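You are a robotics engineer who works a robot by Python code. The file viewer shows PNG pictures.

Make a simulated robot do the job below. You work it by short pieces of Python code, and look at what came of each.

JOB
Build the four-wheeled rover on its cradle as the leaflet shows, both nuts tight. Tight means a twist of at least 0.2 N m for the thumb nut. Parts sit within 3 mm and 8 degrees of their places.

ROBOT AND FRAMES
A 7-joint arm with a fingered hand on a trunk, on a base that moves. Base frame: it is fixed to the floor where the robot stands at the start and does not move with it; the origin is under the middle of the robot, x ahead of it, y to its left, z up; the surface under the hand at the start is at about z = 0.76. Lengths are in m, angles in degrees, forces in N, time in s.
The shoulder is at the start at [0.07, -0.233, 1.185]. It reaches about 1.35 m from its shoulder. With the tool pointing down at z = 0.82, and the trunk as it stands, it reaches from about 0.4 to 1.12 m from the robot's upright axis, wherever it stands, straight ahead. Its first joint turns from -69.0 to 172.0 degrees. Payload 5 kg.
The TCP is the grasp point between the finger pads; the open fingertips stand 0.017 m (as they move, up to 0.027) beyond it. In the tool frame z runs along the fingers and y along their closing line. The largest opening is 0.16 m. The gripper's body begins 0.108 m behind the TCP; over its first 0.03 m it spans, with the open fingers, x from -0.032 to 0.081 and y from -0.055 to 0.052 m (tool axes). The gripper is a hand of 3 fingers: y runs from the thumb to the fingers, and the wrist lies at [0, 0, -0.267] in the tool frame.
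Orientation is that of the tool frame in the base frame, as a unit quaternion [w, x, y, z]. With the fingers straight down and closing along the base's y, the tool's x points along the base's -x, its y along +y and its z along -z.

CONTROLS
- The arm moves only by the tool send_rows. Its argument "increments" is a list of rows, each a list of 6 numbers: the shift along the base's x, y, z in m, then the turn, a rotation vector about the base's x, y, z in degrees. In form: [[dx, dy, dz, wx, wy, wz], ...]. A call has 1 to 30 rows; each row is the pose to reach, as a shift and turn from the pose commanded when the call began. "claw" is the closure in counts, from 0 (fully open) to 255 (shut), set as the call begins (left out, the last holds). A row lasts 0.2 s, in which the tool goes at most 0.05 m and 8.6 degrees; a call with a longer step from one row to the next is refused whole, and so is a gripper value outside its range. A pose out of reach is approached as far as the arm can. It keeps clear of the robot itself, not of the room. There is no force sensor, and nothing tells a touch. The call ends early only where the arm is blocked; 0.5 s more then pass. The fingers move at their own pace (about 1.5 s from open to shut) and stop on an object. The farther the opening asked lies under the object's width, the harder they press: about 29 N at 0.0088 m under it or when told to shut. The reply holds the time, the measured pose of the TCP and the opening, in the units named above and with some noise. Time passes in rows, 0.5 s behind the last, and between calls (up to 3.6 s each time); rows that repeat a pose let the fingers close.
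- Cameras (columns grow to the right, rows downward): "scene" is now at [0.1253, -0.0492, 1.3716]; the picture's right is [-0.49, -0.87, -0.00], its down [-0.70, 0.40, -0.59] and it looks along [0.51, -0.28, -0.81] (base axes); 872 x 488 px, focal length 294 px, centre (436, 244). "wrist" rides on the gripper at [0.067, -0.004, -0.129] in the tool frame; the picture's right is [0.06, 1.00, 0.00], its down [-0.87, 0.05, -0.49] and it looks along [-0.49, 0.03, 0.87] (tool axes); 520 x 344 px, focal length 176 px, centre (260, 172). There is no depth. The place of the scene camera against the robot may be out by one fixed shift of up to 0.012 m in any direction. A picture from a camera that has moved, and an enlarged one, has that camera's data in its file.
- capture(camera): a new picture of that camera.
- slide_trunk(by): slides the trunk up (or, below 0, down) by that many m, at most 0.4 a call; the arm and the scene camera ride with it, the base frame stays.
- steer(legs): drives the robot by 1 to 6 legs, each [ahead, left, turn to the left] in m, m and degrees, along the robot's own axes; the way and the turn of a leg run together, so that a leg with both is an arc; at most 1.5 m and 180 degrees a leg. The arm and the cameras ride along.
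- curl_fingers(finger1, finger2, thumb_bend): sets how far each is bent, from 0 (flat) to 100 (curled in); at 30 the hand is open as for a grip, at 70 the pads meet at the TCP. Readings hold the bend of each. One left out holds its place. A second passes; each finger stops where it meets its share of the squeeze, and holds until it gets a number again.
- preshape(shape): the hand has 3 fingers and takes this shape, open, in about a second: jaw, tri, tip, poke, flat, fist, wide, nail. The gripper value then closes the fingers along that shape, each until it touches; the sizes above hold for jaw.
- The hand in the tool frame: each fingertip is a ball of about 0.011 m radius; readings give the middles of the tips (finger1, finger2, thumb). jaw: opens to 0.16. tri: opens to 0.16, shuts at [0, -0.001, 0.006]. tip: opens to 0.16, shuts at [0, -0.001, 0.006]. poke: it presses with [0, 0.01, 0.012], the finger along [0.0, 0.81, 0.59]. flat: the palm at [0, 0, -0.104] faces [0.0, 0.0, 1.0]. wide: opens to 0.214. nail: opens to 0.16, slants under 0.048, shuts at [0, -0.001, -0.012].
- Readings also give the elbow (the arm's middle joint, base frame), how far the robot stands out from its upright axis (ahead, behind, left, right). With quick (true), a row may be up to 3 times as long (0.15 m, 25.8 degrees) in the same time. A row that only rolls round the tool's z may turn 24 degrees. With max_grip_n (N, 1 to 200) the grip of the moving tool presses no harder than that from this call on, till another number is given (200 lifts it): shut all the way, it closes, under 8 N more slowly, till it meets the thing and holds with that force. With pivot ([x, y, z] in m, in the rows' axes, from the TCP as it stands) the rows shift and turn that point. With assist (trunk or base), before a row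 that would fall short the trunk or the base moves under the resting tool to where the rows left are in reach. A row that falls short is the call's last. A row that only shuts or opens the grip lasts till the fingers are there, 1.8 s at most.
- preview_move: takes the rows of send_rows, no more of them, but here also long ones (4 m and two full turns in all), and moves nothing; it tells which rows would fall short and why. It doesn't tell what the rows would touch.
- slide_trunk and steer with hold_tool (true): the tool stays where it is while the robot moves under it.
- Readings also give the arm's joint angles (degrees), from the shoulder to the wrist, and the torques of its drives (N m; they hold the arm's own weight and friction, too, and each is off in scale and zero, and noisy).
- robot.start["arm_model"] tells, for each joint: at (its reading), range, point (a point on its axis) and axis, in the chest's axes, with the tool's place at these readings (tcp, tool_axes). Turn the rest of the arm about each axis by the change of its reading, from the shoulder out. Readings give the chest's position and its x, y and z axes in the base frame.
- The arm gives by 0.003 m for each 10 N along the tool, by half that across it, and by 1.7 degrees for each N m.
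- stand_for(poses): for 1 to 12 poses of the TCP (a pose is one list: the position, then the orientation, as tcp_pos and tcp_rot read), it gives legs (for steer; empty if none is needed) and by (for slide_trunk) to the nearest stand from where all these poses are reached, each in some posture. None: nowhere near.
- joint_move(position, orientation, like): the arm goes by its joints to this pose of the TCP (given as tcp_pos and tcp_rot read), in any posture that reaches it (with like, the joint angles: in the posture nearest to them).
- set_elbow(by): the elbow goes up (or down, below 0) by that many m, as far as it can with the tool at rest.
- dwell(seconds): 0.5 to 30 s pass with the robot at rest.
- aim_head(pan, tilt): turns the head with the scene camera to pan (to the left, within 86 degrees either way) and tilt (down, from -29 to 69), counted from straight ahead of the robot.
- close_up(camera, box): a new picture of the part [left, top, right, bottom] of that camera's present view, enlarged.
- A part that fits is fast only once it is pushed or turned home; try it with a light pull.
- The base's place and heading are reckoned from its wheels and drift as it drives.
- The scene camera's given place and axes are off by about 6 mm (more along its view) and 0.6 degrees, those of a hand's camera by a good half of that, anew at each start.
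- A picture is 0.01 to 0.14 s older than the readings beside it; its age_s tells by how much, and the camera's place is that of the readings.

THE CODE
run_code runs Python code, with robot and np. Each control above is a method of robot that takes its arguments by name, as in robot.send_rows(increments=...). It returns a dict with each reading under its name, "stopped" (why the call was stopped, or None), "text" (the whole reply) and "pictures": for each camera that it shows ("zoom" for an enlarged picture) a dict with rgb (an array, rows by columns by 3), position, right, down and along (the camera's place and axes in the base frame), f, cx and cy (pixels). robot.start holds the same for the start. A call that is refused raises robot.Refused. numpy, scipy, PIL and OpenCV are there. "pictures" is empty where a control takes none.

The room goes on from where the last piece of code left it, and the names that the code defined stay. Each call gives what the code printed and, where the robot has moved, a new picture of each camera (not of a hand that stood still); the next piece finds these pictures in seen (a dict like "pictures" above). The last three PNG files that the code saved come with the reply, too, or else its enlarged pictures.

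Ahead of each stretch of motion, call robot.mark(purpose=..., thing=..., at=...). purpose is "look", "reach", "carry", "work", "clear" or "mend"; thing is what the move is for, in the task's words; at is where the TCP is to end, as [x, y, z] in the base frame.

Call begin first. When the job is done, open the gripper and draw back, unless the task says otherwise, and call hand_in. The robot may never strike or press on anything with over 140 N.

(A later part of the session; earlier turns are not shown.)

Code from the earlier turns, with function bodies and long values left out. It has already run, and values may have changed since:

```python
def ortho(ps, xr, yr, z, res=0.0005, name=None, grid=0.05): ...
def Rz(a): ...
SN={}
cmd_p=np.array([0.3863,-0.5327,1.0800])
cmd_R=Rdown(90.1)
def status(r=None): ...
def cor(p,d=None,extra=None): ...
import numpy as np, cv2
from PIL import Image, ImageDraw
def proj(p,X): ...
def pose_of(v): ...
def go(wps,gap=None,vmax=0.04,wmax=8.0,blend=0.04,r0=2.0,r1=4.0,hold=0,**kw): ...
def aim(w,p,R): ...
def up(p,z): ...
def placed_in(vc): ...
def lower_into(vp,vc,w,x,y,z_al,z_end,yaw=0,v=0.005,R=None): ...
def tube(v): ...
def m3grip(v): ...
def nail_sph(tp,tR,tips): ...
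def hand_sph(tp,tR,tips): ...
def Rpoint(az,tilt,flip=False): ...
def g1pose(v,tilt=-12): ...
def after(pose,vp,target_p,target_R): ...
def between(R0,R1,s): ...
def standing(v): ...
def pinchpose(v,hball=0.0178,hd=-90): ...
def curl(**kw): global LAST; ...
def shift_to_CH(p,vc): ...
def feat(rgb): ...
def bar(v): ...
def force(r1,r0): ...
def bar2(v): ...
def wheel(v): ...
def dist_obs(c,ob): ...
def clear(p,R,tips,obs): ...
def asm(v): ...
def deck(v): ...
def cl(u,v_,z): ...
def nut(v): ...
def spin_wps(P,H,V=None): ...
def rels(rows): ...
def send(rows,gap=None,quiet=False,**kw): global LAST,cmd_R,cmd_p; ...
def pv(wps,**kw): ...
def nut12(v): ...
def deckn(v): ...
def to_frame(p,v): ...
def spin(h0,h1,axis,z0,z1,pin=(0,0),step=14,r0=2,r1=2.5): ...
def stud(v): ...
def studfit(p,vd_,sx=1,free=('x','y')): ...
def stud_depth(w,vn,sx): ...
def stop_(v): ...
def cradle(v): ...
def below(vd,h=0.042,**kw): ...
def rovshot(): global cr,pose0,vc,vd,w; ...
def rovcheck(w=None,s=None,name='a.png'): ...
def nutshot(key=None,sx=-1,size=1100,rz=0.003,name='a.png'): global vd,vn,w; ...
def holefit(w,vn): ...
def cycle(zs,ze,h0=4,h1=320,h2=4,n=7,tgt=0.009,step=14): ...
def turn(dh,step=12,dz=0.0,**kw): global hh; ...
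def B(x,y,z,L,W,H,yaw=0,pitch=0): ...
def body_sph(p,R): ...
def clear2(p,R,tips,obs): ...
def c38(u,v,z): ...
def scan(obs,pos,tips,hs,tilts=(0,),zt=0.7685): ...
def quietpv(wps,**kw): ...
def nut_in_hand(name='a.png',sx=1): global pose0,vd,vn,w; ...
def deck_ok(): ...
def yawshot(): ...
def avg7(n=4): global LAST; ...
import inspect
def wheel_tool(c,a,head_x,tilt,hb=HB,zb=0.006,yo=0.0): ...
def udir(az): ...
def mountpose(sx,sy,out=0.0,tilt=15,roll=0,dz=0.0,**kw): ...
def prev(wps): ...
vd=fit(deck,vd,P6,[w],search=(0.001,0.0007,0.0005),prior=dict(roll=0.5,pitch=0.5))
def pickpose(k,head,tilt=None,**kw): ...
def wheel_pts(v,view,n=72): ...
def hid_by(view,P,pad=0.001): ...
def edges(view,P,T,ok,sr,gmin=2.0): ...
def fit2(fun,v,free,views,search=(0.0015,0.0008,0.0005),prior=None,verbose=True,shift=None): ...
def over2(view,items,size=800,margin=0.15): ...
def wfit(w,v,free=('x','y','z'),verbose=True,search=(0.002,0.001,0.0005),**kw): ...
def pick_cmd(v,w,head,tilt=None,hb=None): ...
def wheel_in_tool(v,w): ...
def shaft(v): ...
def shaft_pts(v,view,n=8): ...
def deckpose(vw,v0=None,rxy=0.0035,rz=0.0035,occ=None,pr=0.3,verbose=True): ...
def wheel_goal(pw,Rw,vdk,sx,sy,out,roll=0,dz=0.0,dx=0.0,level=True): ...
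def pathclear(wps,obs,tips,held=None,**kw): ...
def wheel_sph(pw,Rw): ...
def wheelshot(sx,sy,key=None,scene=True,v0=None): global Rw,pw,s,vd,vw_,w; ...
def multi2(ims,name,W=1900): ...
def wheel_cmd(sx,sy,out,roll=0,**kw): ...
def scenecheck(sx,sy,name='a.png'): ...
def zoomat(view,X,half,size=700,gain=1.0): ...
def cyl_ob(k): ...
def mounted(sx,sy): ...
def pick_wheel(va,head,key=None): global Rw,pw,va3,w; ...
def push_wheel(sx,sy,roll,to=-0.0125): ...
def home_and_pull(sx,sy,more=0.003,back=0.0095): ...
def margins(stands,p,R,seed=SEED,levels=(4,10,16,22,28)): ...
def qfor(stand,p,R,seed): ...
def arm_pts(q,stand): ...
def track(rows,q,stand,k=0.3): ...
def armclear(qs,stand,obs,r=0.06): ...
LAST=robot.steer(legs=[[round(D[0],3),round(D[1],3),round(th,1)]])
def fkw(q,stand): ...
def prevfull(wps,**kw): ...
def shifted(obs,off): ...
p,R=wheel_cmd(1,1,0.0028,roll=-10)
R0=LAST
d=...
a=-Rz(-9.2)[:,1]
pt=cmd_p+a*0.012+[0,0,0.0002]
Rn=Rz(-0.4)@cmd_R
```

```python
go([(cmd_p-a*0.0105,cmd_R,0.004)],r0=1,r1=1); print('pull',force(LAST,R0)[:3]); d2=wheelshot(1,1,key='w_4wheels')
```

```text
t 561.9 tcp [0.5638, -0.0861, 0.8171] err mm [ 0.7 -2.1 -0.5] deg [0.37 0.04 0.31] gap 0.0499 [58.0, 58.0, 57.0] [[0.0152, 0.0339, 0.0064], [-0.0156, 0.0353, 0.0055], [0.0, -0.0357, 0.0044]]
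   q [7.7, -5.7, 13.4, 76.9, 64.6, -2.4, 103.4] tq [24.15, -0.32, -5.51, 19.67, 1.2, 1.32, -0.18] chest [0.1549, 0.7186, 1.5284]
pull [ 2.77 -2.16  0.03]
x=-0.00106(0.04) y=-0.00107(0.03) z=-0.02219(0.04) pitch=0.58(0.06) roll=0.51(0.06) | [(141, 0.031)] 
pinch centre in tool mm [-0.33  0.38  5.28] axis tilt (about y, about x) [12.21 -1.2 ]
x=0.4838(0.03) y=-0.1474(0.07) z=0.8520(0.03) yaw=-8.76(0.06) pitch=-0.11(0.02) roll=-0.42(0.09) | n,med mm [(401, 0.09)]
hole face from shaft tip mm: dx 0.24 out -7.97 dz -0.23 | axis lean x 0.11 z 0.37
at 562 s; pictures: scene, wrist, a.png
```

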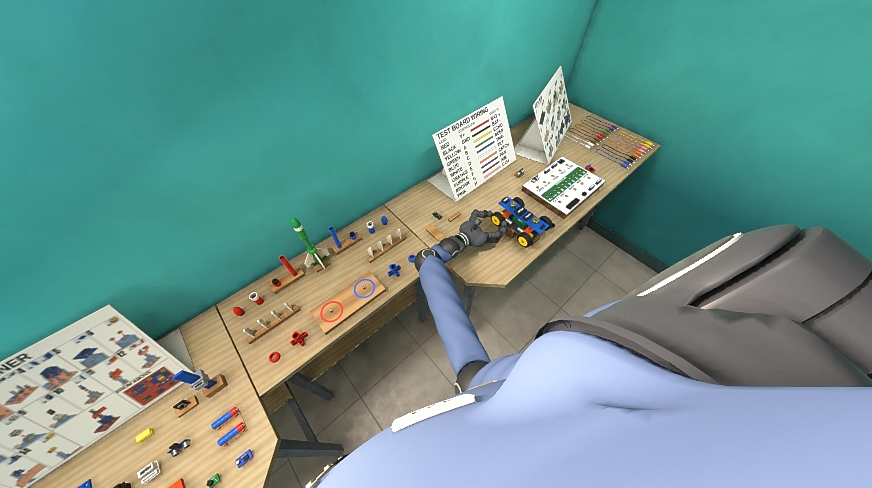

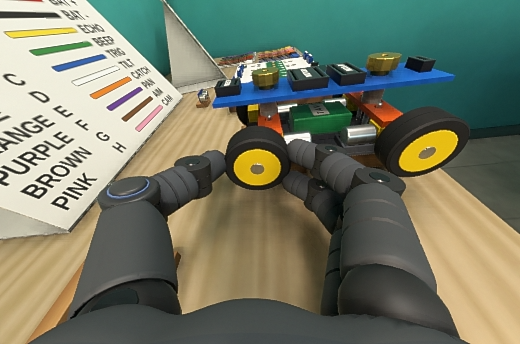

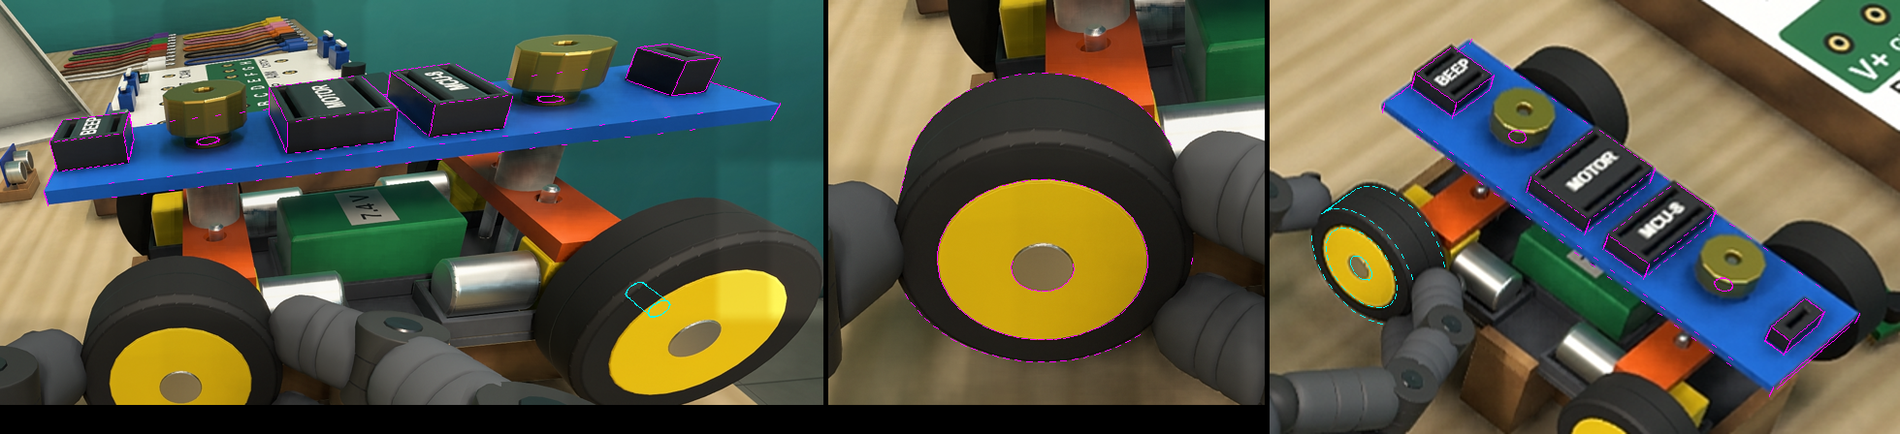

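```python
def views_of(X,maxd=0.5,half=0.02,cam='wrist'):
    out=[]
    for key,p_ in SN.items():
        vw=cor(p_)
        if vw.get('cam')!=cam: continue
        dep=(np.array(X)-vw['position'])@vw['along']; d=np.linalg.norm(np.array(X)-vw['position'])
        if dep<0.03 or d>maxd: continue
        u=proj(vw,np.array([X]))[0]; h=half*vw['f']/dep*0.6; Hh,Ww=vw['rgb'].shape[:2]
        if u[0]>h and u[1]>h and u[0]<Ww-h and u[1]<Hh-h and not hid_by(vw,np.array([X]))[0]: out.append((round(dep/vw['f']*1000,3),key))
    return sorted(out)
XM=np.array([0.78,0.01,0.768]); XRD=np.array([0.408,-0.683,0.77]); XBP=np.array([0.39,-0.255,0.768]); XS=np.array([0.653,-0.44,0.78])
for n_,X in [('mcu',XM),('red',XRD),('beep',XBP),('sens',XS)]:
    V=views_of(X,0.7,0.03); print(n_,V)
    ims=[zoomat(cor(SN[k]),X,0.035,470,1.2) for _,k in V[:4]]
    if n_!='beep': multi2(ims,n_+'.png')
```

```text
mcu [(np.float64(0.259), 'w12'), (np.float64(0.311), 'w13'), (np.float64(0.382), 'wa5'), (np.float64(0.4), 'wa4'), (np.float64(0.408), 'wb_4')]
red [(np.float64(0.144), 'w25'), (np.float64(0.144), 'w26'), (np.float64(0.366), 'w2'), (np.float64(0.371), 'w4f'), (np.float64(0.48), 'w1')]
beep [(np.float64(0.115), 'wb3'), (np.float64(0.13), 'wb2'), (np.float64(0.167), 'wb1'), (np.float64(0.176), 'w30'), (np.float64(0.197), 'w29'), (np.float64(0.297), 'w_4wheels'), (np.float64(0.308), 'wc_4'), (np.float64(0.321), 'wd_4'), (np.float64(0.33), 'w_nuts'), (np.float64(0.351), 'w7'), (np.float64(0.354), 'w11'), (np.float64(0.488), 'w1'), (np.float64(0.633), 'w18'), (np.float64(0.642), 'w2')]
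sens [(np.float64(0.131), 'w19'), (np.float64(0.132), 'w39'), (np.float64(0.409), 'w_4wheels'), (np.float64(0.419), 'wc_4'), (np.float64(0.433), 'wd_4'), (np.float64(0.441), 'w18'), (np.float64(0.615), 'w1')]
at 562 s; pictures: mcu.png, red.png, sens.png
```

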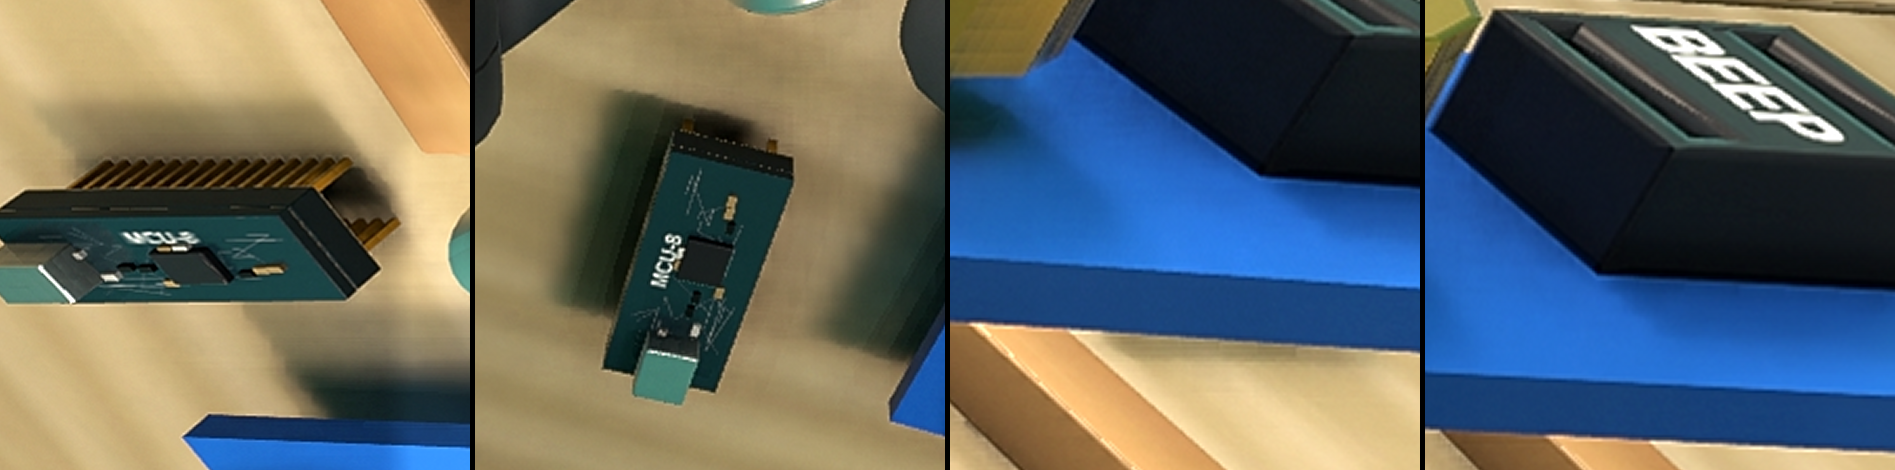

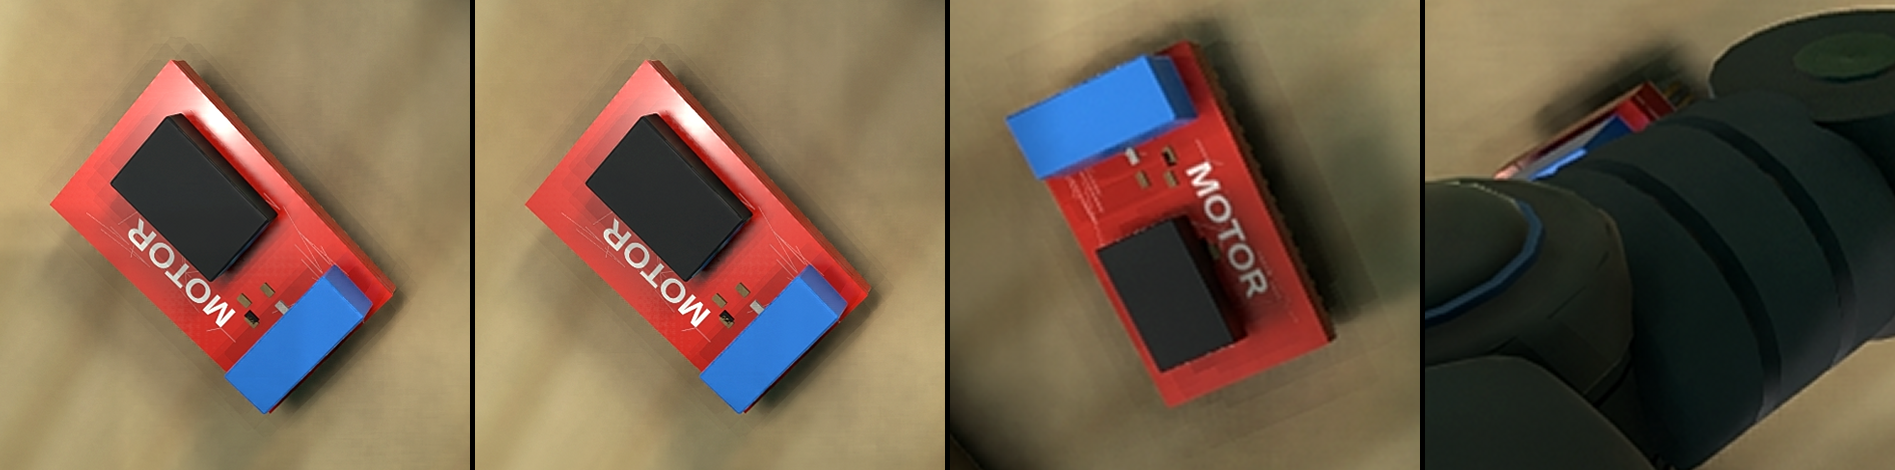

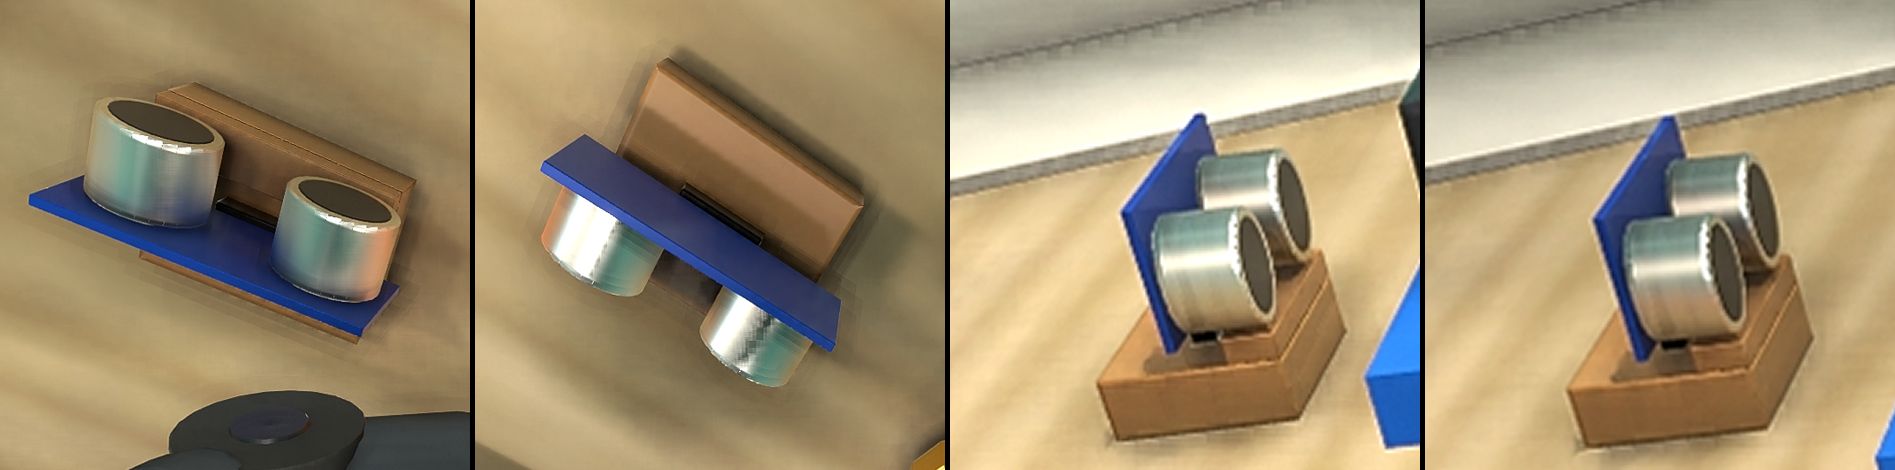

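```python
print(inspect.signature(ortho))
ims=[]
for k,X in [('w13',XM),('w25',XRD),('wb1',XBP)]:
    ortho([cor(SN[k])],(X[0]-0.035,X[0]+0.035),(X[1]-0.035,X[1]+0.035),0.771,res=0.00012,name='t.png',grid=0.01); ims.append(Image.open('t.png').copy())
multi2(ims,'a.png')
multi2([zoomat(cor(SN['w12']),XM+[0.003,0,0],0.045,900,1.5),zoomat(cor(SN['wb2']),XBP,0.03,900,1.5)],'b.png')
```

```text
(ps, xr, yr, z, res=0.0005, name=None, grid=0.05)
at 562 s; pictures: t.png, a.png, b.png
```

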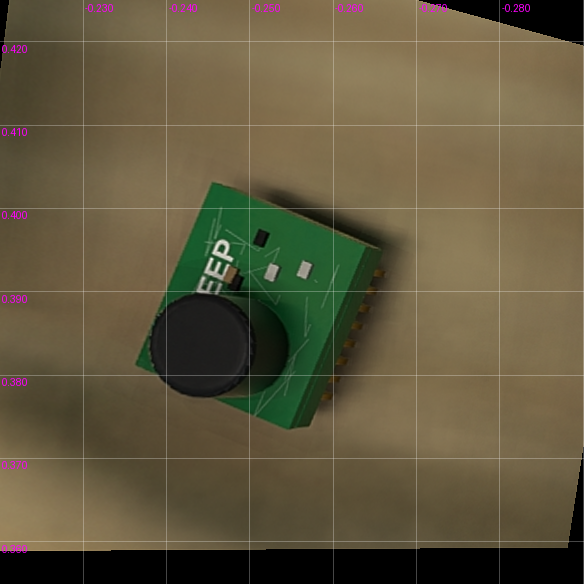

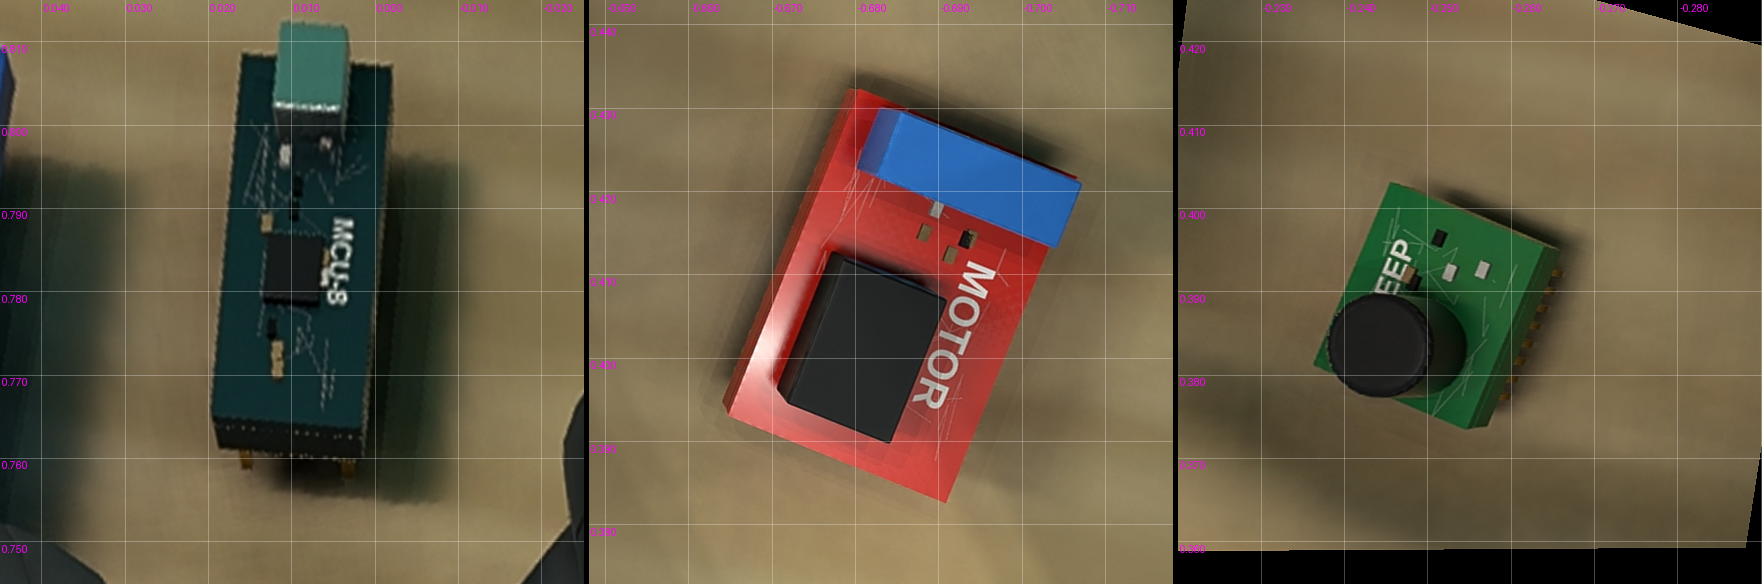

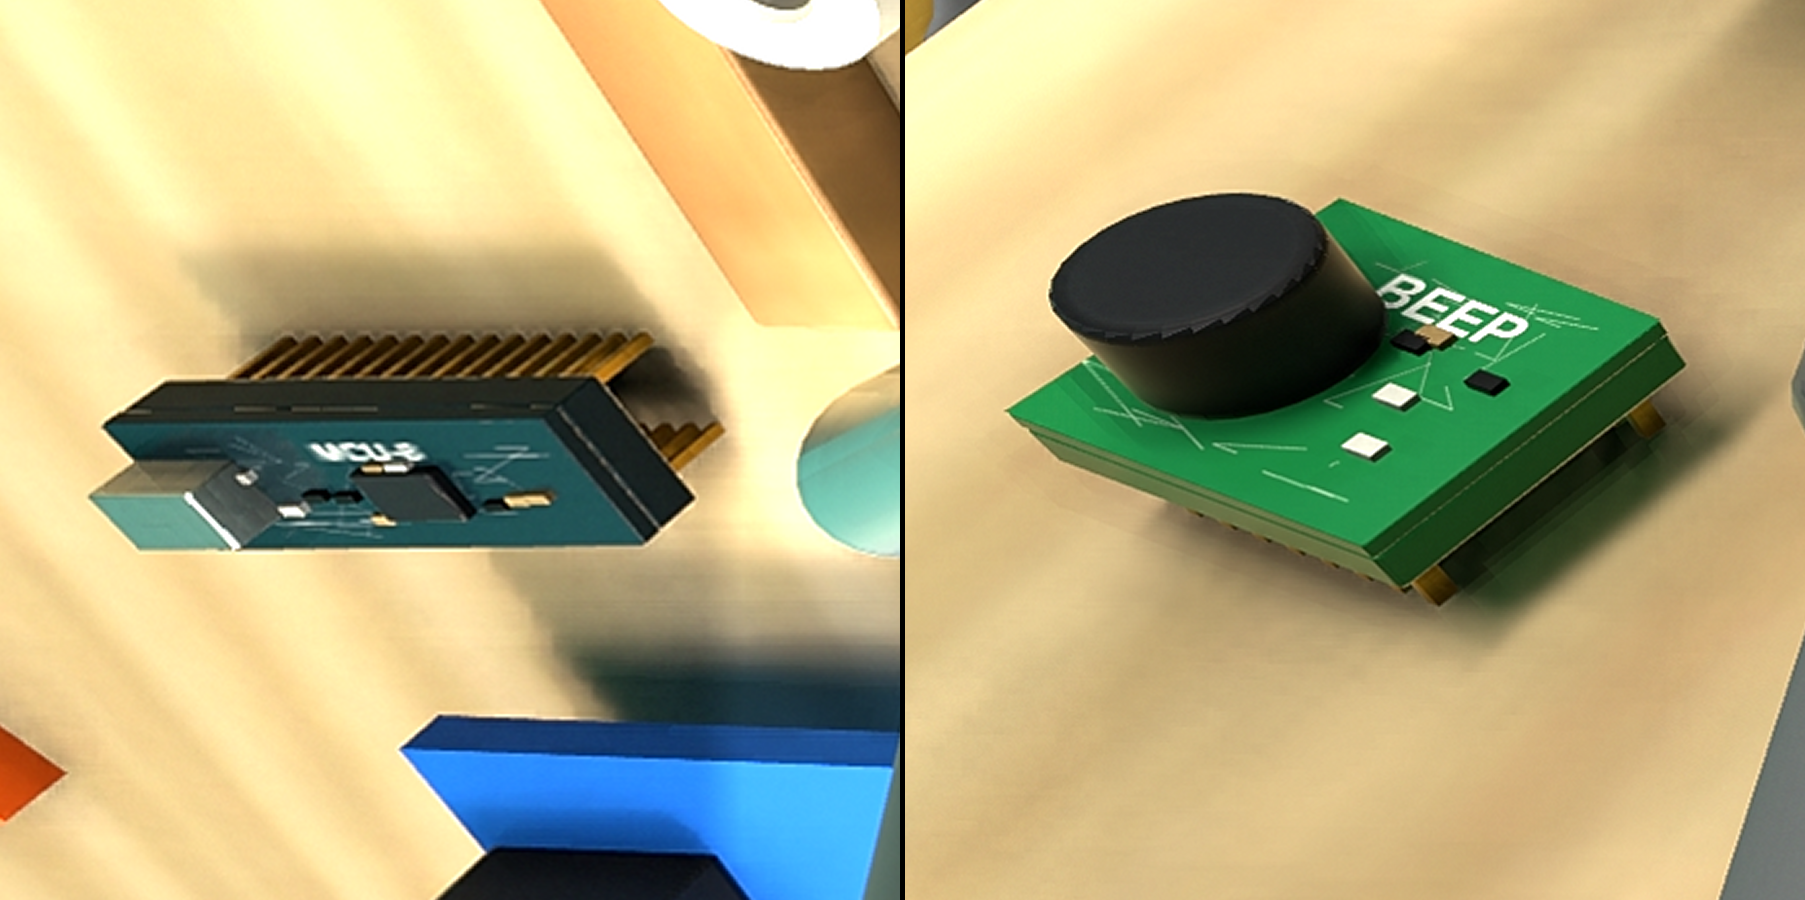

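```python
def boxpts(x,y,z,n=8,m=0.0006):
    P=[];T=[];N=[]
    lim=[x,y,z]
    for a in range(3):
        b,c=[i for i in range(3) if i!=a]; L=lim[a][1]-lim[a][0]; k=n if a<2 else 3
        for i in(0,1):
            for j in(0,1):
                p=np.zeros((k,3)); p[:,a]=lim[a][0]+L*np.linspace(0.12,0.88,k); p[:,b]=lim[b][i]; p[:,c]=lim[c][j]; t=np.zeros((k,3)); t[:,a]=1
                n1=np.zeros((k,3)); n1[:,b]=2*i-1; n2=np.zeros((k,3)); n2[:,c]=2*j-1; P.append(p);T.append(t);N.append(np.stack([n1,n2],1))
    return np.concatenate(P),np.concatenate(T),np.concatenate(N)
def ray_box(P,c,bx,eps=0.00015):
    lo=np.array([b[0] for b in bx])+eps; hi=np.array([b[1] for b in bx])-eps; d=c-P; d=np.where(np.abs(d)<1e-9,1e-9,d); t1=(lo-P)/d; t2=(hi-P)/d
    return np.maximum(np.minimum(t1,t2).max(1),0)<np.minimum(np.maximum(t1,t2).min(1),1)
def ray_cyl(P,c,cy,eps=0.00015):
    ce,ax,r,ext=cy; d=c-P; ts=np.linspace(0,0.03,150)[None,:,None]*(d/np.linalg.norm(d,axis=1)[:,None])[:,None,:]+P[:,None,:]-ce; o=[i for i in range(3) if i!=ax]
    return ((np.hypot(ts[...,o[0]],ts[...,o[1]])<r-eps)&(ts[...,ax]>ext[0]+eps)&(ts[...,ax]<ext[1]-eps)).any(1)
def solid_pts(v,view,boxes,cyls=(),segs=(),hide=(),vis=True):
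    p,R=pose_of(v); c=R.T@(np.array(view['position'])-p); P=[];T=[];ok=[]
    for bx in boxes:
        a,t,N=boxpts(*bx[:3],n=bx[3] if len(bx)>3 else 8); d=c-a; f=np.einsum('nkj,nj->nk',N,d/np.linalg.norm(d,axis=1)[:,None])
        P.append(a);T.append(t);ok.append((f.max(1)>0.12)&(np.abs(f).min(1)>0.1))
    for ce,ax,r,ext in cyls:
        o=[i for i in range(3) if i!=ax]; E=np.eye(3); cc=c-ce; a0=np.arctan2(cc[o[1]],cc[o[0]]); da=np.arccos(min(1,r/np.hypot(cc[o[0]],cc[o[1]])))
        q=np.linspace(0,2*np.pi,28,endpoint=False)+a0; rad=np.cos(q)[:,None]*E[o[0]]+np.sin(q)[:,None]*E[o[1]]; tan=-np.sin(q)[:,None]*E[o[0]]+np.cos(q)[:,None]*E[o[1]]
        for e,sg in ((ext[0],-1),(ext[1],1)):
            facing=(cc[ax]-e)*sg>0; P.append(ce+rad*r+E[ax]*e);T.append(tan); near=np.cos(q-a0)>np.cos(da); ok.append(~near if facing else near)
        for sg in(-1,1):
            P.append(ce+r*(np.cos(a0+sg*da)*E[o[0]]+np.sin(a0+sg*da)*E[o[1]])+E[ax]*np.linspace(ext[0]+0.001,ext[1]-0.001,5)[:,None]);T.append(np.tile(E[ax],(5,1)));ok.append(np.ones(5,bool))
    for a,b,n in segs:
        a=np.array(a);b=np.array(b); P.append(a+(b-a)*np.linspace(0.1,0.9,n)[:,None]);T.append(np.tile((b-a)/np.linalg.norm(b-a),(n,1)));ok.append(np.ones(n,bool))
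    P=np.concatenate(P);T=np.concatenate(T);ok=np.concatenate(ok)
    if VIS[0]:
        for bx in list(boxes)+list(hide): ok&=~ray_box(P,c,bx[:3])
        for cy in cyls: ok&=~ray_cyl(P,c,cy)
    return P@R.T+p,T@R.T,ok
VIS=[True]
_f2=inspect.getsource(fit2).replace("        def res(x,full=True):\n","        VIS[0]=False\n        def res(x,full=True):\n").replace("        E=[]\n","        E=[]; VIS[0]=True\n").replace("    return v\n","    VIS[0]=True; fit2.sh=sh\n    return v\n")
exec(_f2)
def mod_pts(v,view):
    L,W,hp,T=v['L'],v['W'],v['hp'],v['T']; t=hp+T; bx=[((-L/2,L/2),(-W/2,W/2),(hp,t),14)]; cy=[]
    for k in 'ab':
        if k+'l' in v: bx.append(((v[k+'x']-v[k+'l']/2,v[k+'x']+v[k+'l']/2),(v[k+'y']-v[k+'w']/2,v[k+'y']+v[k+'w']/2),(t,t+v[k+'h']),6))
    if 'cr' in v: cy.append((np.array([v['cx'],0,0.]),2,v['cr'],(t,t+v['ch'])))
    return solid_pts(v,view,bx,cy)
Z3=dict(pitch=0,roll=0)
MCU=dict(x=0.7857,y=0.0088,z=0.761,yaw=-4.7,**Z3,L=0.044,W=0.018,hp=0.006,T=0.004,ax=0.017,ay=0,al=0.009,aw=0.008,ah=0.005,bx=-0.003,by=0,bl=0.007,bw=0.007,bh=0.0012)
RED=dict(x=0.4076,y=-0.6856,z=0.761,yaw=-22,**Z3,L=0.042,W=0.028,hp=0.006,T=0.004,ax=0.017,ay=0,al=0.008,aw=0.022,ah=0.009,bx=-0.007,by=0,bl=0.018,bw=0.013,bh=0.005)
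BEEP=dict(x=0.3884,y=-0.2502,z=0.761,yaw=157.5,**Z3,L=0.024,W=0.020,hp=0.006,T=0.004,cx=0.005,cr=0.006,ch=0.007)
def V(*ks): return [cor(SN[k]) for k in ks]
def fitshow(fun,v,free,vs,name,shift=0.001,search=(0.002,0.001,0.0006,0.0004),size=600,**kw):
    v=fit2(fun,v,free,vs,search=search,shift=shift,**kw)
    multi2([over2(dict(vw,rgb=np.clip(vw['rgb']*1.4,0,255).astype(np.uint8)),[(fun,dict(v,x=v['x']+s_[0],y=v['y']+s_[1],z=v['z']+s_[2]))],size,0.2) for vw,s_ in zip(vs,fit2.sh)],name); return v
MCU=fit2(mod_pts,MCU,['x','y','yaw'],V('w12','w13','wm1'),search=(0.003,0.002,0.001),shift=0.001)
MCU=fitshow(mod_pts,MCU,['x','y','z','yaw','L','W','T','ax','al','aw','ah','bx','bl','bw','bh'],V('w12','w13','wm1'),'a.png')
RED=fit2(mod_pts,RED,['x','y','yaw'],V('w25','w2'),search=(0.003,0.002,0.001),shift=0.001)
RED=fitshow(mod_pts,RED,['x','y','z','yaw','L','W','T','ax','al','aw','ah','bx','bl','bw','bh'],V('w25','w2'),'b.png')
BEEP=fit2(mod_pts,BEEP,['x','y','yaw'],V('wb1','wb2','wb3','w30'),search=(0.003,0.002,0.001),shift=0.001)
BEEP=fitshow(mod_pts,BEEP,['x','y','z','yaw','L','W','T','cx','cr','ch'],V('wb1','wb2','wb3','w30'),'c.png',size=470)
```

```text
x=0.78478(0.64) y=0.00873(0.59) yaw=-5.35(0.08) | [(134, 0.263), (121, 0.303), (89, 0.317)] [[-0.2, 1.2, 1.2], [0.3, 0.2, 0.4], [-0.1, -1.4, -0.7]]
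x=0.78394(0.75) y=0.00826(0.60) z=0.76200(0.81) yaw=-4.80(0.05) L=0.04291(0.18) W=0.01799(0.07) T=0.00520(0.05) ax=0.01622(0.08) al=0.01014(0.05) aw=0.00779(0.05) ah=0.00413(0.04) bx=-0.00323(0.05) bl=0.00917(0.09) bw=0.00785(0.04) bh=0.00000(0.04) | [(126, 0.047), (117, 0.064), (106, 0.029)] [[-0.1, 0.4, 0.2], [-0.4, 0.3, 0.7], [0.5, -0.7, -0.9]]
x=0.40720(0.71) y=-0.68505(0.71) yaw=-21.93(0.06) | [(85, 0.039), (51, 0.166)] [[0.5, -0.3, 0.9], [-0.5, 0.3, -0.2]]
x=0.40708(0.72) y=-0.68472(0.72) z=0.76680(1.99) yaw=-21.94(0.06) L=0.04033(1.56) W=0.02800(0.29) T=0.00001(0.10) ax=0.01639(0.77) al=0.00791(0.12) aw=0.02186(0.23) ah=0.00889(0.13) bx=0.24786(2360.93) bl=0.52740(4721.40) bw=0.01331(0.78) bh=0.00183(1.14) | [(78, 0.008), (60, 0.036)] [[-0.1, -0.2, -0.6], [0.1, 0.2, 0.6]]
Traceback (most recent call last):
  File "code256", line 57, in <module>
    RED=fitshow(mod_pts,RED,['x','y','z','yaw','L','W','T','ax','al','aw','ah','bx','bl','bw','bh'],V('w25','w2'),'b.png')
  File "code256", line 53, in fitshow
    multi2([over2(dict(vw,rgb=np.clip(vw['rgb']*1.4,0,255).astype(np.uint8)),[(fun,dict(v,x=v['x']+s_[0],y=v['y']+s_[1],z=v['z']+s_[2]))],size,0.2) for vw,s_ in zip(vs,fit2.sh)],name); return v
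            ~~~~~^^^^^^^^^^^^^^^^^^^^^^^^^^^^^^^^^^^^^^^^^^^^^^^^^^^^^^^^^^^^^^^^^^^^^^^^^^^^^^^^^^^^^^^^^^^^^^^^^^^^^^^^^^^^^^^^^^^^^^^^^^^^^^^^^^
  File "code210", line 75, in over2
    k=size/max(bx[2]-bx[0],bx[3]-bx[1]); im=Image.fromarray(view['rgb']).crop(bx); im=im.resize((int(im.width*k),int(im.height*k)),Image.BICUBIC); d=ImageDraw.Draw(im)
                                            ~~~~~~~~~~~~~~~~~~~~~~~~~~~~~~~~~^^^^
PIL.Image.DecompressionBombError: Image size (863067051 pixels) exceeds limit of 178956970 pixels, could be decompression bomb DOS attack.
at 562 s; pictures: a.png
```

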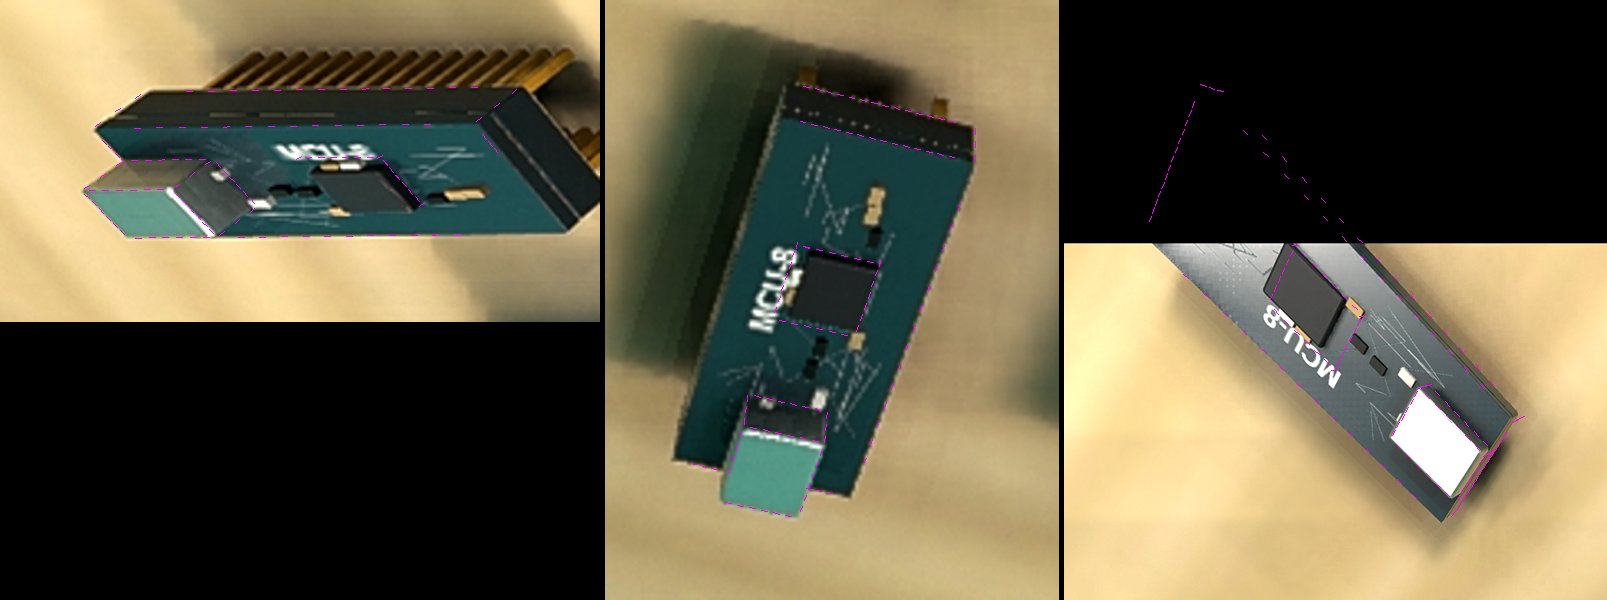

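```python
def pri(ks,sg=0.0005): return {k:sg for k in ks if k not in ('x','y','z','yaw','pitch','roll')}
MCU.update(bx=-0.0045,bl=0.008,bw=0.007,bh=0.0012)
fr=['x','y','z','yaw','L','W','T','ax','al','aw','ah','bx','bl','bw','bh']
MCU=fitshow(mod_pts,MCU,fr,V('w12','w13','wm1'),'a.png',prior=pri(fr),search=(0.001,0.0007,0.0004))
RED=dict(x=0.4072,y=-0.685,z=0.762,yaw=-21.9,**Z3,L=0.042,W=0.028,hp=0.006,T=0.0052,ax=0.0168,ay=0,al=0.008,aw=0.022,ah=0.009,bx=-0.007,by=0,bl=0.018,bw=0.013,bh=0.005)
fr=['x','y','z','yaw','L','W','ax','al','aw','ah','bx','bl','bw','bh']
RED=fitshow(mod_pts,RED,fr,V('w25','w2'),'b.png',prior=dict(pri(fr),z=0.001),search=(0.0015,0.001,0.0006,0.0004))
BEEP.update(T=0.0045)
BEEP=fit2(mod_pts,BEEP,['x','y','yaw'],V('wb1','wb2','wb3','w30'),search=(0.003,0.002,0.001),shift=0.001)
fr=['x','y','z','yaw','L','W','T','cx','cr','ch']
BEEP=fitshow(mod_pts,BEEP,fr,V('wb1','wb2','wb3','w30'),'c.png',size=470,prior=pri(fr))
```

```text
x=0.78359(0.73) y=0.00823(0.60) z=0.76219(0.79) yaw=-4.90(0.06) L=0.04304(0.17) W=0.01796(0.07) T=0.00521(0.05) ax=0.01622(0.08) al=0.00996(0.08) aw=0.00783(0.05) ah=0.00410(0.04) bx=-0.00407(0.05) bl=0.00752(0.04) bw=0.00779(0.05) bh=0.00090(0.04) | [(136, 0.066), (118, 0.066), (110, 0.04)] [[-0.2, 0.2, 0.2], [0.0, 0.3, 0.5], [0.2, -0.5, -0.8]]
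x=0.40717(0.72) y=-0.68478(0.71) z=0.76198(0.83) yaw=-21.94(0.06) L=0.04180(0.41) W=0.02795(0.15) ax=0.01692(0.27) al=0.00790(0.09) aw=0.02182(0.12) ah=0.00886(0.10) bx=-0.00694(0.28) bl=0.01797(0.45) bw=0.01390(0.17) bh=0.00550(0.20) | [(85, 0.01), (51, 0.055)] [[0.6, -0.3, -0.6], [-0.6, 0.3, 0.6]]
x=0.38817(0.51) y=-0.24985(0.51) yaw=157.07(0.06) | [(92, 0.11), (104, 0.133), (88, 0.561), (81, 0.112)] [[-0.1, -0.1, -0.4], [0.3, -0.2, -0.7], [-0.7, 0.3, -1.8], [0.5, -0.0, 0.7]]
x=0.38835(0.57) y=-0.24987(0.54) z=0.75950(0.95) yaw=157.05(0.06) L=0.02358(0.12) W=0.02001(0.09) T=0.00548(0.04) cx=0.00516(0.04) cr=0.00599(0.03) ch=0.00716(0.09) | [(85, 0.039), (96, 0.029), (56, 0.02), (75, 0.028)] [[-0.1, 0.2, -0.4], [0.1, -0.0, -0.5], [-0.4, 0.1, 0.0], [0.5, -0.3, 0.9]]
at 562 s; pictures: a.png, b.png, c.png
```

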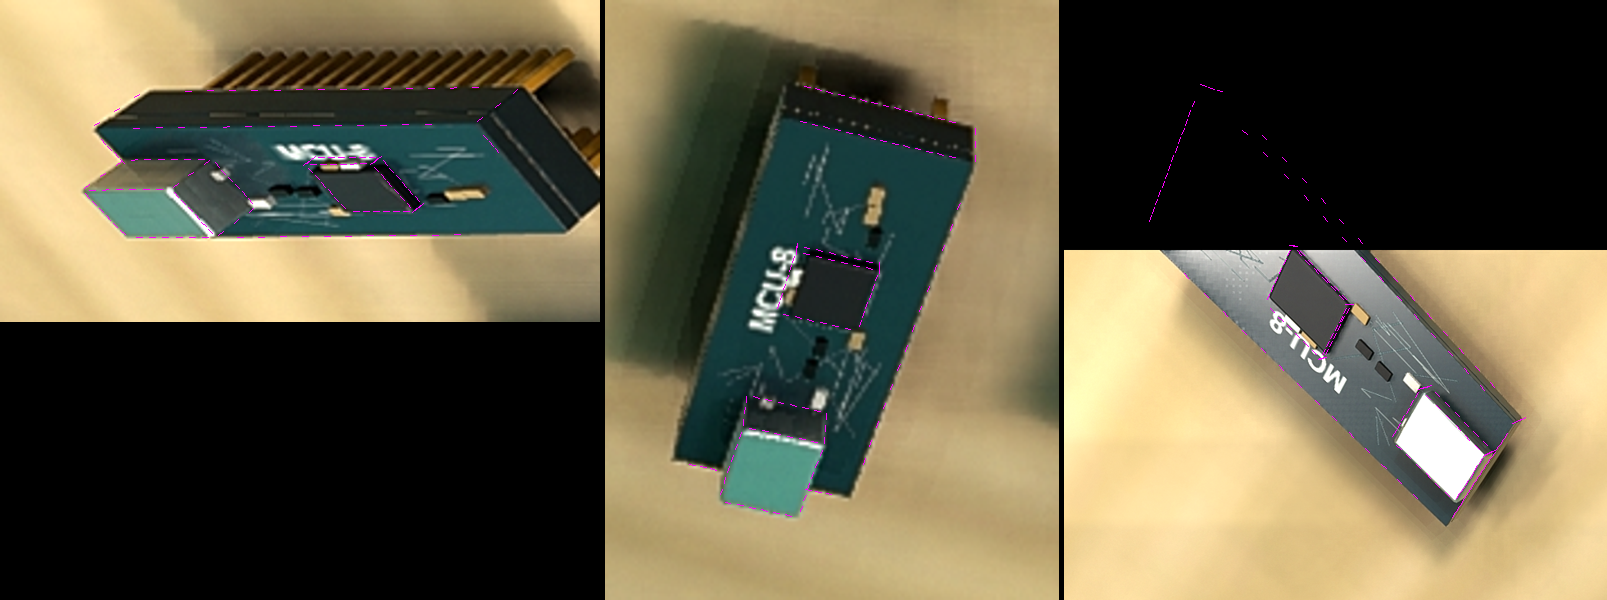

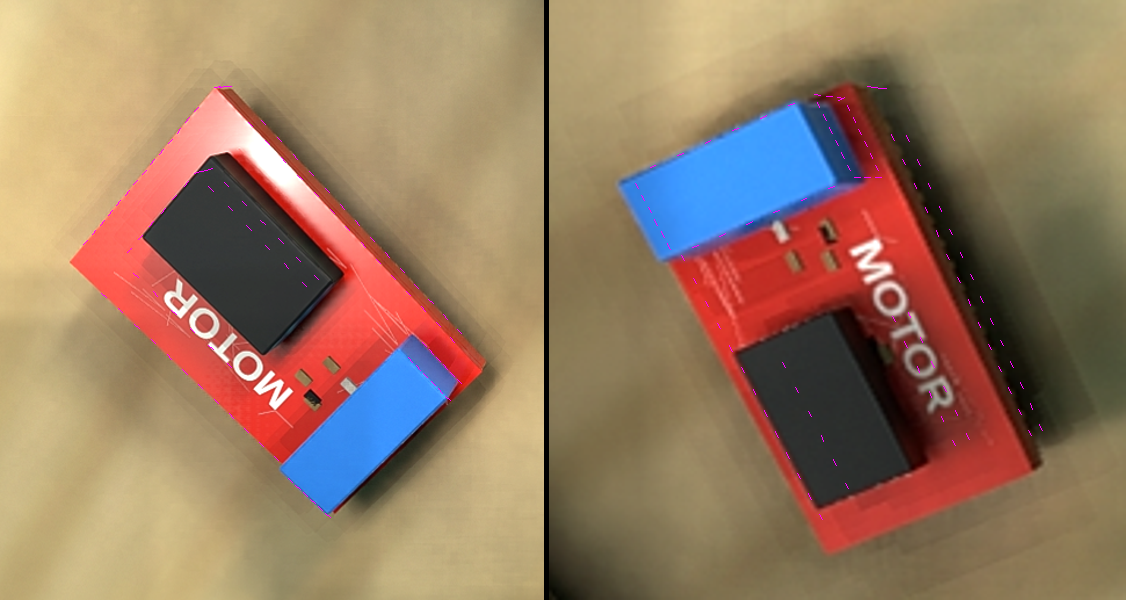

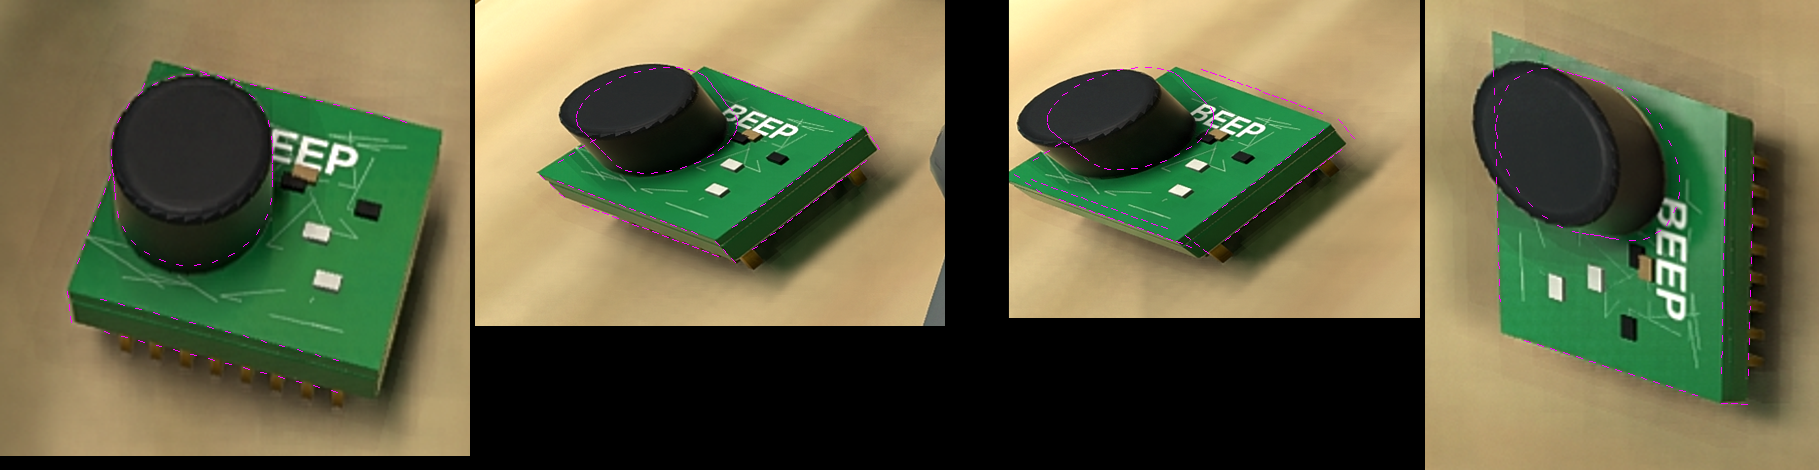

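```python
def gradimgs(view,sg):
    key='_G%.1f'%sg
    if key not in view:
        I=np.sqrt(view['rgb'].astype(np.float32)+8)*16; I=cv2.GaussianBlur(I,(0,0),sg); view[key]=(cv2.Sobel(I,cv2.CV_32F,1,0)/8,cv2.Sobel(I,cv2.CV_32F,0,1)/8)
    return view[key]
def coarse2(fun,v,view,rxy=0.003,rz=0.0,ryaw=0,step=0.0004,ystep=1.5,verbose=False):
    best=(-1,None); g=np.arange(-rxy,rxy+1e-9,step); gz=np.arange(-rz,rz+1e-9,step) if rz else np.zeros(1); D=np.stack(np.meshgrid(g,g,gz,indexing='ij'),-1).reshape(-1,3)
    for dy in (np.arange(-ryaw,ryaw+1e-9,ystep) if ryaw else [0]):
        u=dict(v,yaw=v['yaw']+dy); P,T,ok=fun(u,view); ok=ok&~hid_by(view,P); P,T=P[ok],T[ok]
        uv=proj(view,P); t=proj(view,P+T*1e-4)-uv; t/=np.linalg.norm(t,axis=1)[:,None]; sc=view['f']/np.median((P-view['position'])@view['along'])
        gx,gy=gradimgs(view,max(1.0,round(step*sc*0.5,0))); U=proj(view,(P[None]+D[:,None]).reshape(-1,3))-0.5; Hh,Ww=gx.shape[:2]
        ins=(U[:,0]>1)&(U[:,1]>1)&(U[:,0]<Ww-2)&(U[:,1]<Hh-2); iu=np.clip(np.round(U[:,0]).astype(int),0,Ww-1); iv=np.clip(np.round(U[:,1]).astype(int),0,Hh-1); tt=np.tile(t,(len(D),1))
        a=np.linalg.norm(-gx[iv,iu]*tt[:,1:2]+gy[iv,iu]*tt[:,0:1],axis=1)*ins; S=np.sqrt(np.minimum(a,25)).reshape(len(D),-1).mean(1); i=S.argmax()
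        if S[i]>best[0]: best=(S[i],dict(u,x=u['x']+D[i,0],y=u['y']+D[i,1],z=u['z']+D[i,2]),D[i],dy)
    if verbose: print('coarse',(best[2]*1000).round(1),best[3],round(float(best[0]),2))
    return best[1]
def shifted_view(view,d): return dict(view,position=view['position']-d,sph=[(c-d,r) for c,r in view.get('sph',[])])
def aligned(fun,v,vs,**kw):
    out=[]
    for vw in vs:
        u=coarse2(fun,v,vw,verbose=True,**kw); out.append(shifted_view(vw,np.array([u[k]-v[k] for k in 'xyz'])))
    return out
exec(inspect.getsource(mod_pts).replace("[v['cx'],0,0.]","[v['cx'],v['cy'],0.]"))
BEEP.update(T=0.004,z=0.761,cy=0.0,cx=0.0055,cr=0.0062,ch=0.008,L=0.024,W=0.020)
vsB=aligned(mod_pts,{k:x for k,x in BEEP.items() if k!='cr'},V('wb1','wb2','wb3','w30'),rxy=0.003,rz=0.002)
fr=['x','y','z','yaw','L','W','T']
b_=fit2(mod_pts,{k:x for k,x in BEEP.items() if k!='cr'},fr,vsB,search=(0.0008,0.0005,0.0004),shift=0.001); BEEP.update(b_)
fr=['x','y','z','yaw','L','W','T','cx','cy','cr','ch']
BEEP=fitshow(mod_pts,BEEP,fr,vsB,'c.png',size=470,prior=pri(fr,0.001),search=(0.0015,0.001,0.0006,0.0004))
RED.update(by=-0.0015,T=0.004,z=0.761,bw=0.0135,bh=0.005)
vsR=aligned(mod_pts,RED,V('w25','w2'),rxy=0.005,rz=0.0)
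fr=['x','y','z','yaw','L','W','T','ax','ay','al','aw','ah','bx','by','bl','bw','bh']
RED=fitshow(mod_pts,RED,fr,vsR,'b.png',prior=dict(pri(fr,0.001),z=0.001),search=(0.0015,0.001,0.0006,0.0004))
```

```text
coarse [ 0.2 -1.   1.6] 0 3.46
coarse [-0.2  0.2 -0.8] 0 2.58
coarse [-0.2 -1.4  1.2] 0 2.56
coarse [ 0.2 -0.2  0.8] 0 3.3
x=0.38821(0.58) y=-0.24948(0.54) z=0.75906(0.98) yaw=156.94(0.05) L=0.02405(0.12) W=0.01999(0.10) T=0.00547(0.04) | [(57, 0.029), (83, 0.038), (81, 0.018), (53, 0.019)] [[0.0, 0.5, -1.2], [0.1, -0.4, 0.6], [-0.4, 0.1, -0.2], [0.2, -0.2, 0.9]]
x=0.38835(0.57) y=-0.24963(0.54) z=0.75919(0.97) yaw=156.94(0.05) L=0.02398(0.12) W=0.01996(0.10) T=0.00548(0.04) cx=0.00508(0.03) cy=0.00098(0.01) cr=0.00591(0.03) ch=0.00892(0.05) | [(91, 0.047), (120, 0.032), (118, 0.017), (91, 0.047)] [[-0.1, 0.7, -1.4], [0.3, -0.5, 0.8], [-0.2, -0.0, 0.0], [0.1, -0.2, 0.6]]
coarse [ 0.2 -0.6  0. ] 0 2.98
coarse [0.6 2.6 0. ] 0 3.77
x=0.40748(0.71) y=-0.68496(0.71) z=0.76219(0.87) yaw=-21.94(0.06) L=0.04253(0.72) W=0.02863(0.16) T=0.00007(0.10) ax=0.01637(0.37) ay=0.00013(0.04) al=0.00807(0.09) aw=0.02229(0.13) ah=0.00941(0.11) bx=-0.00699(0.53) by=-0.00044(0.09) bl=0.01799(0.91) bw=0.01542(0.17) bh=0.00669(0.20) | [(79, 0.011), (78, 0.03)] [[-0.8, -0.7, 0.4], [0.8, 0.7, 0.8]]
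at 562 s; pictures: c.png, b.png
```

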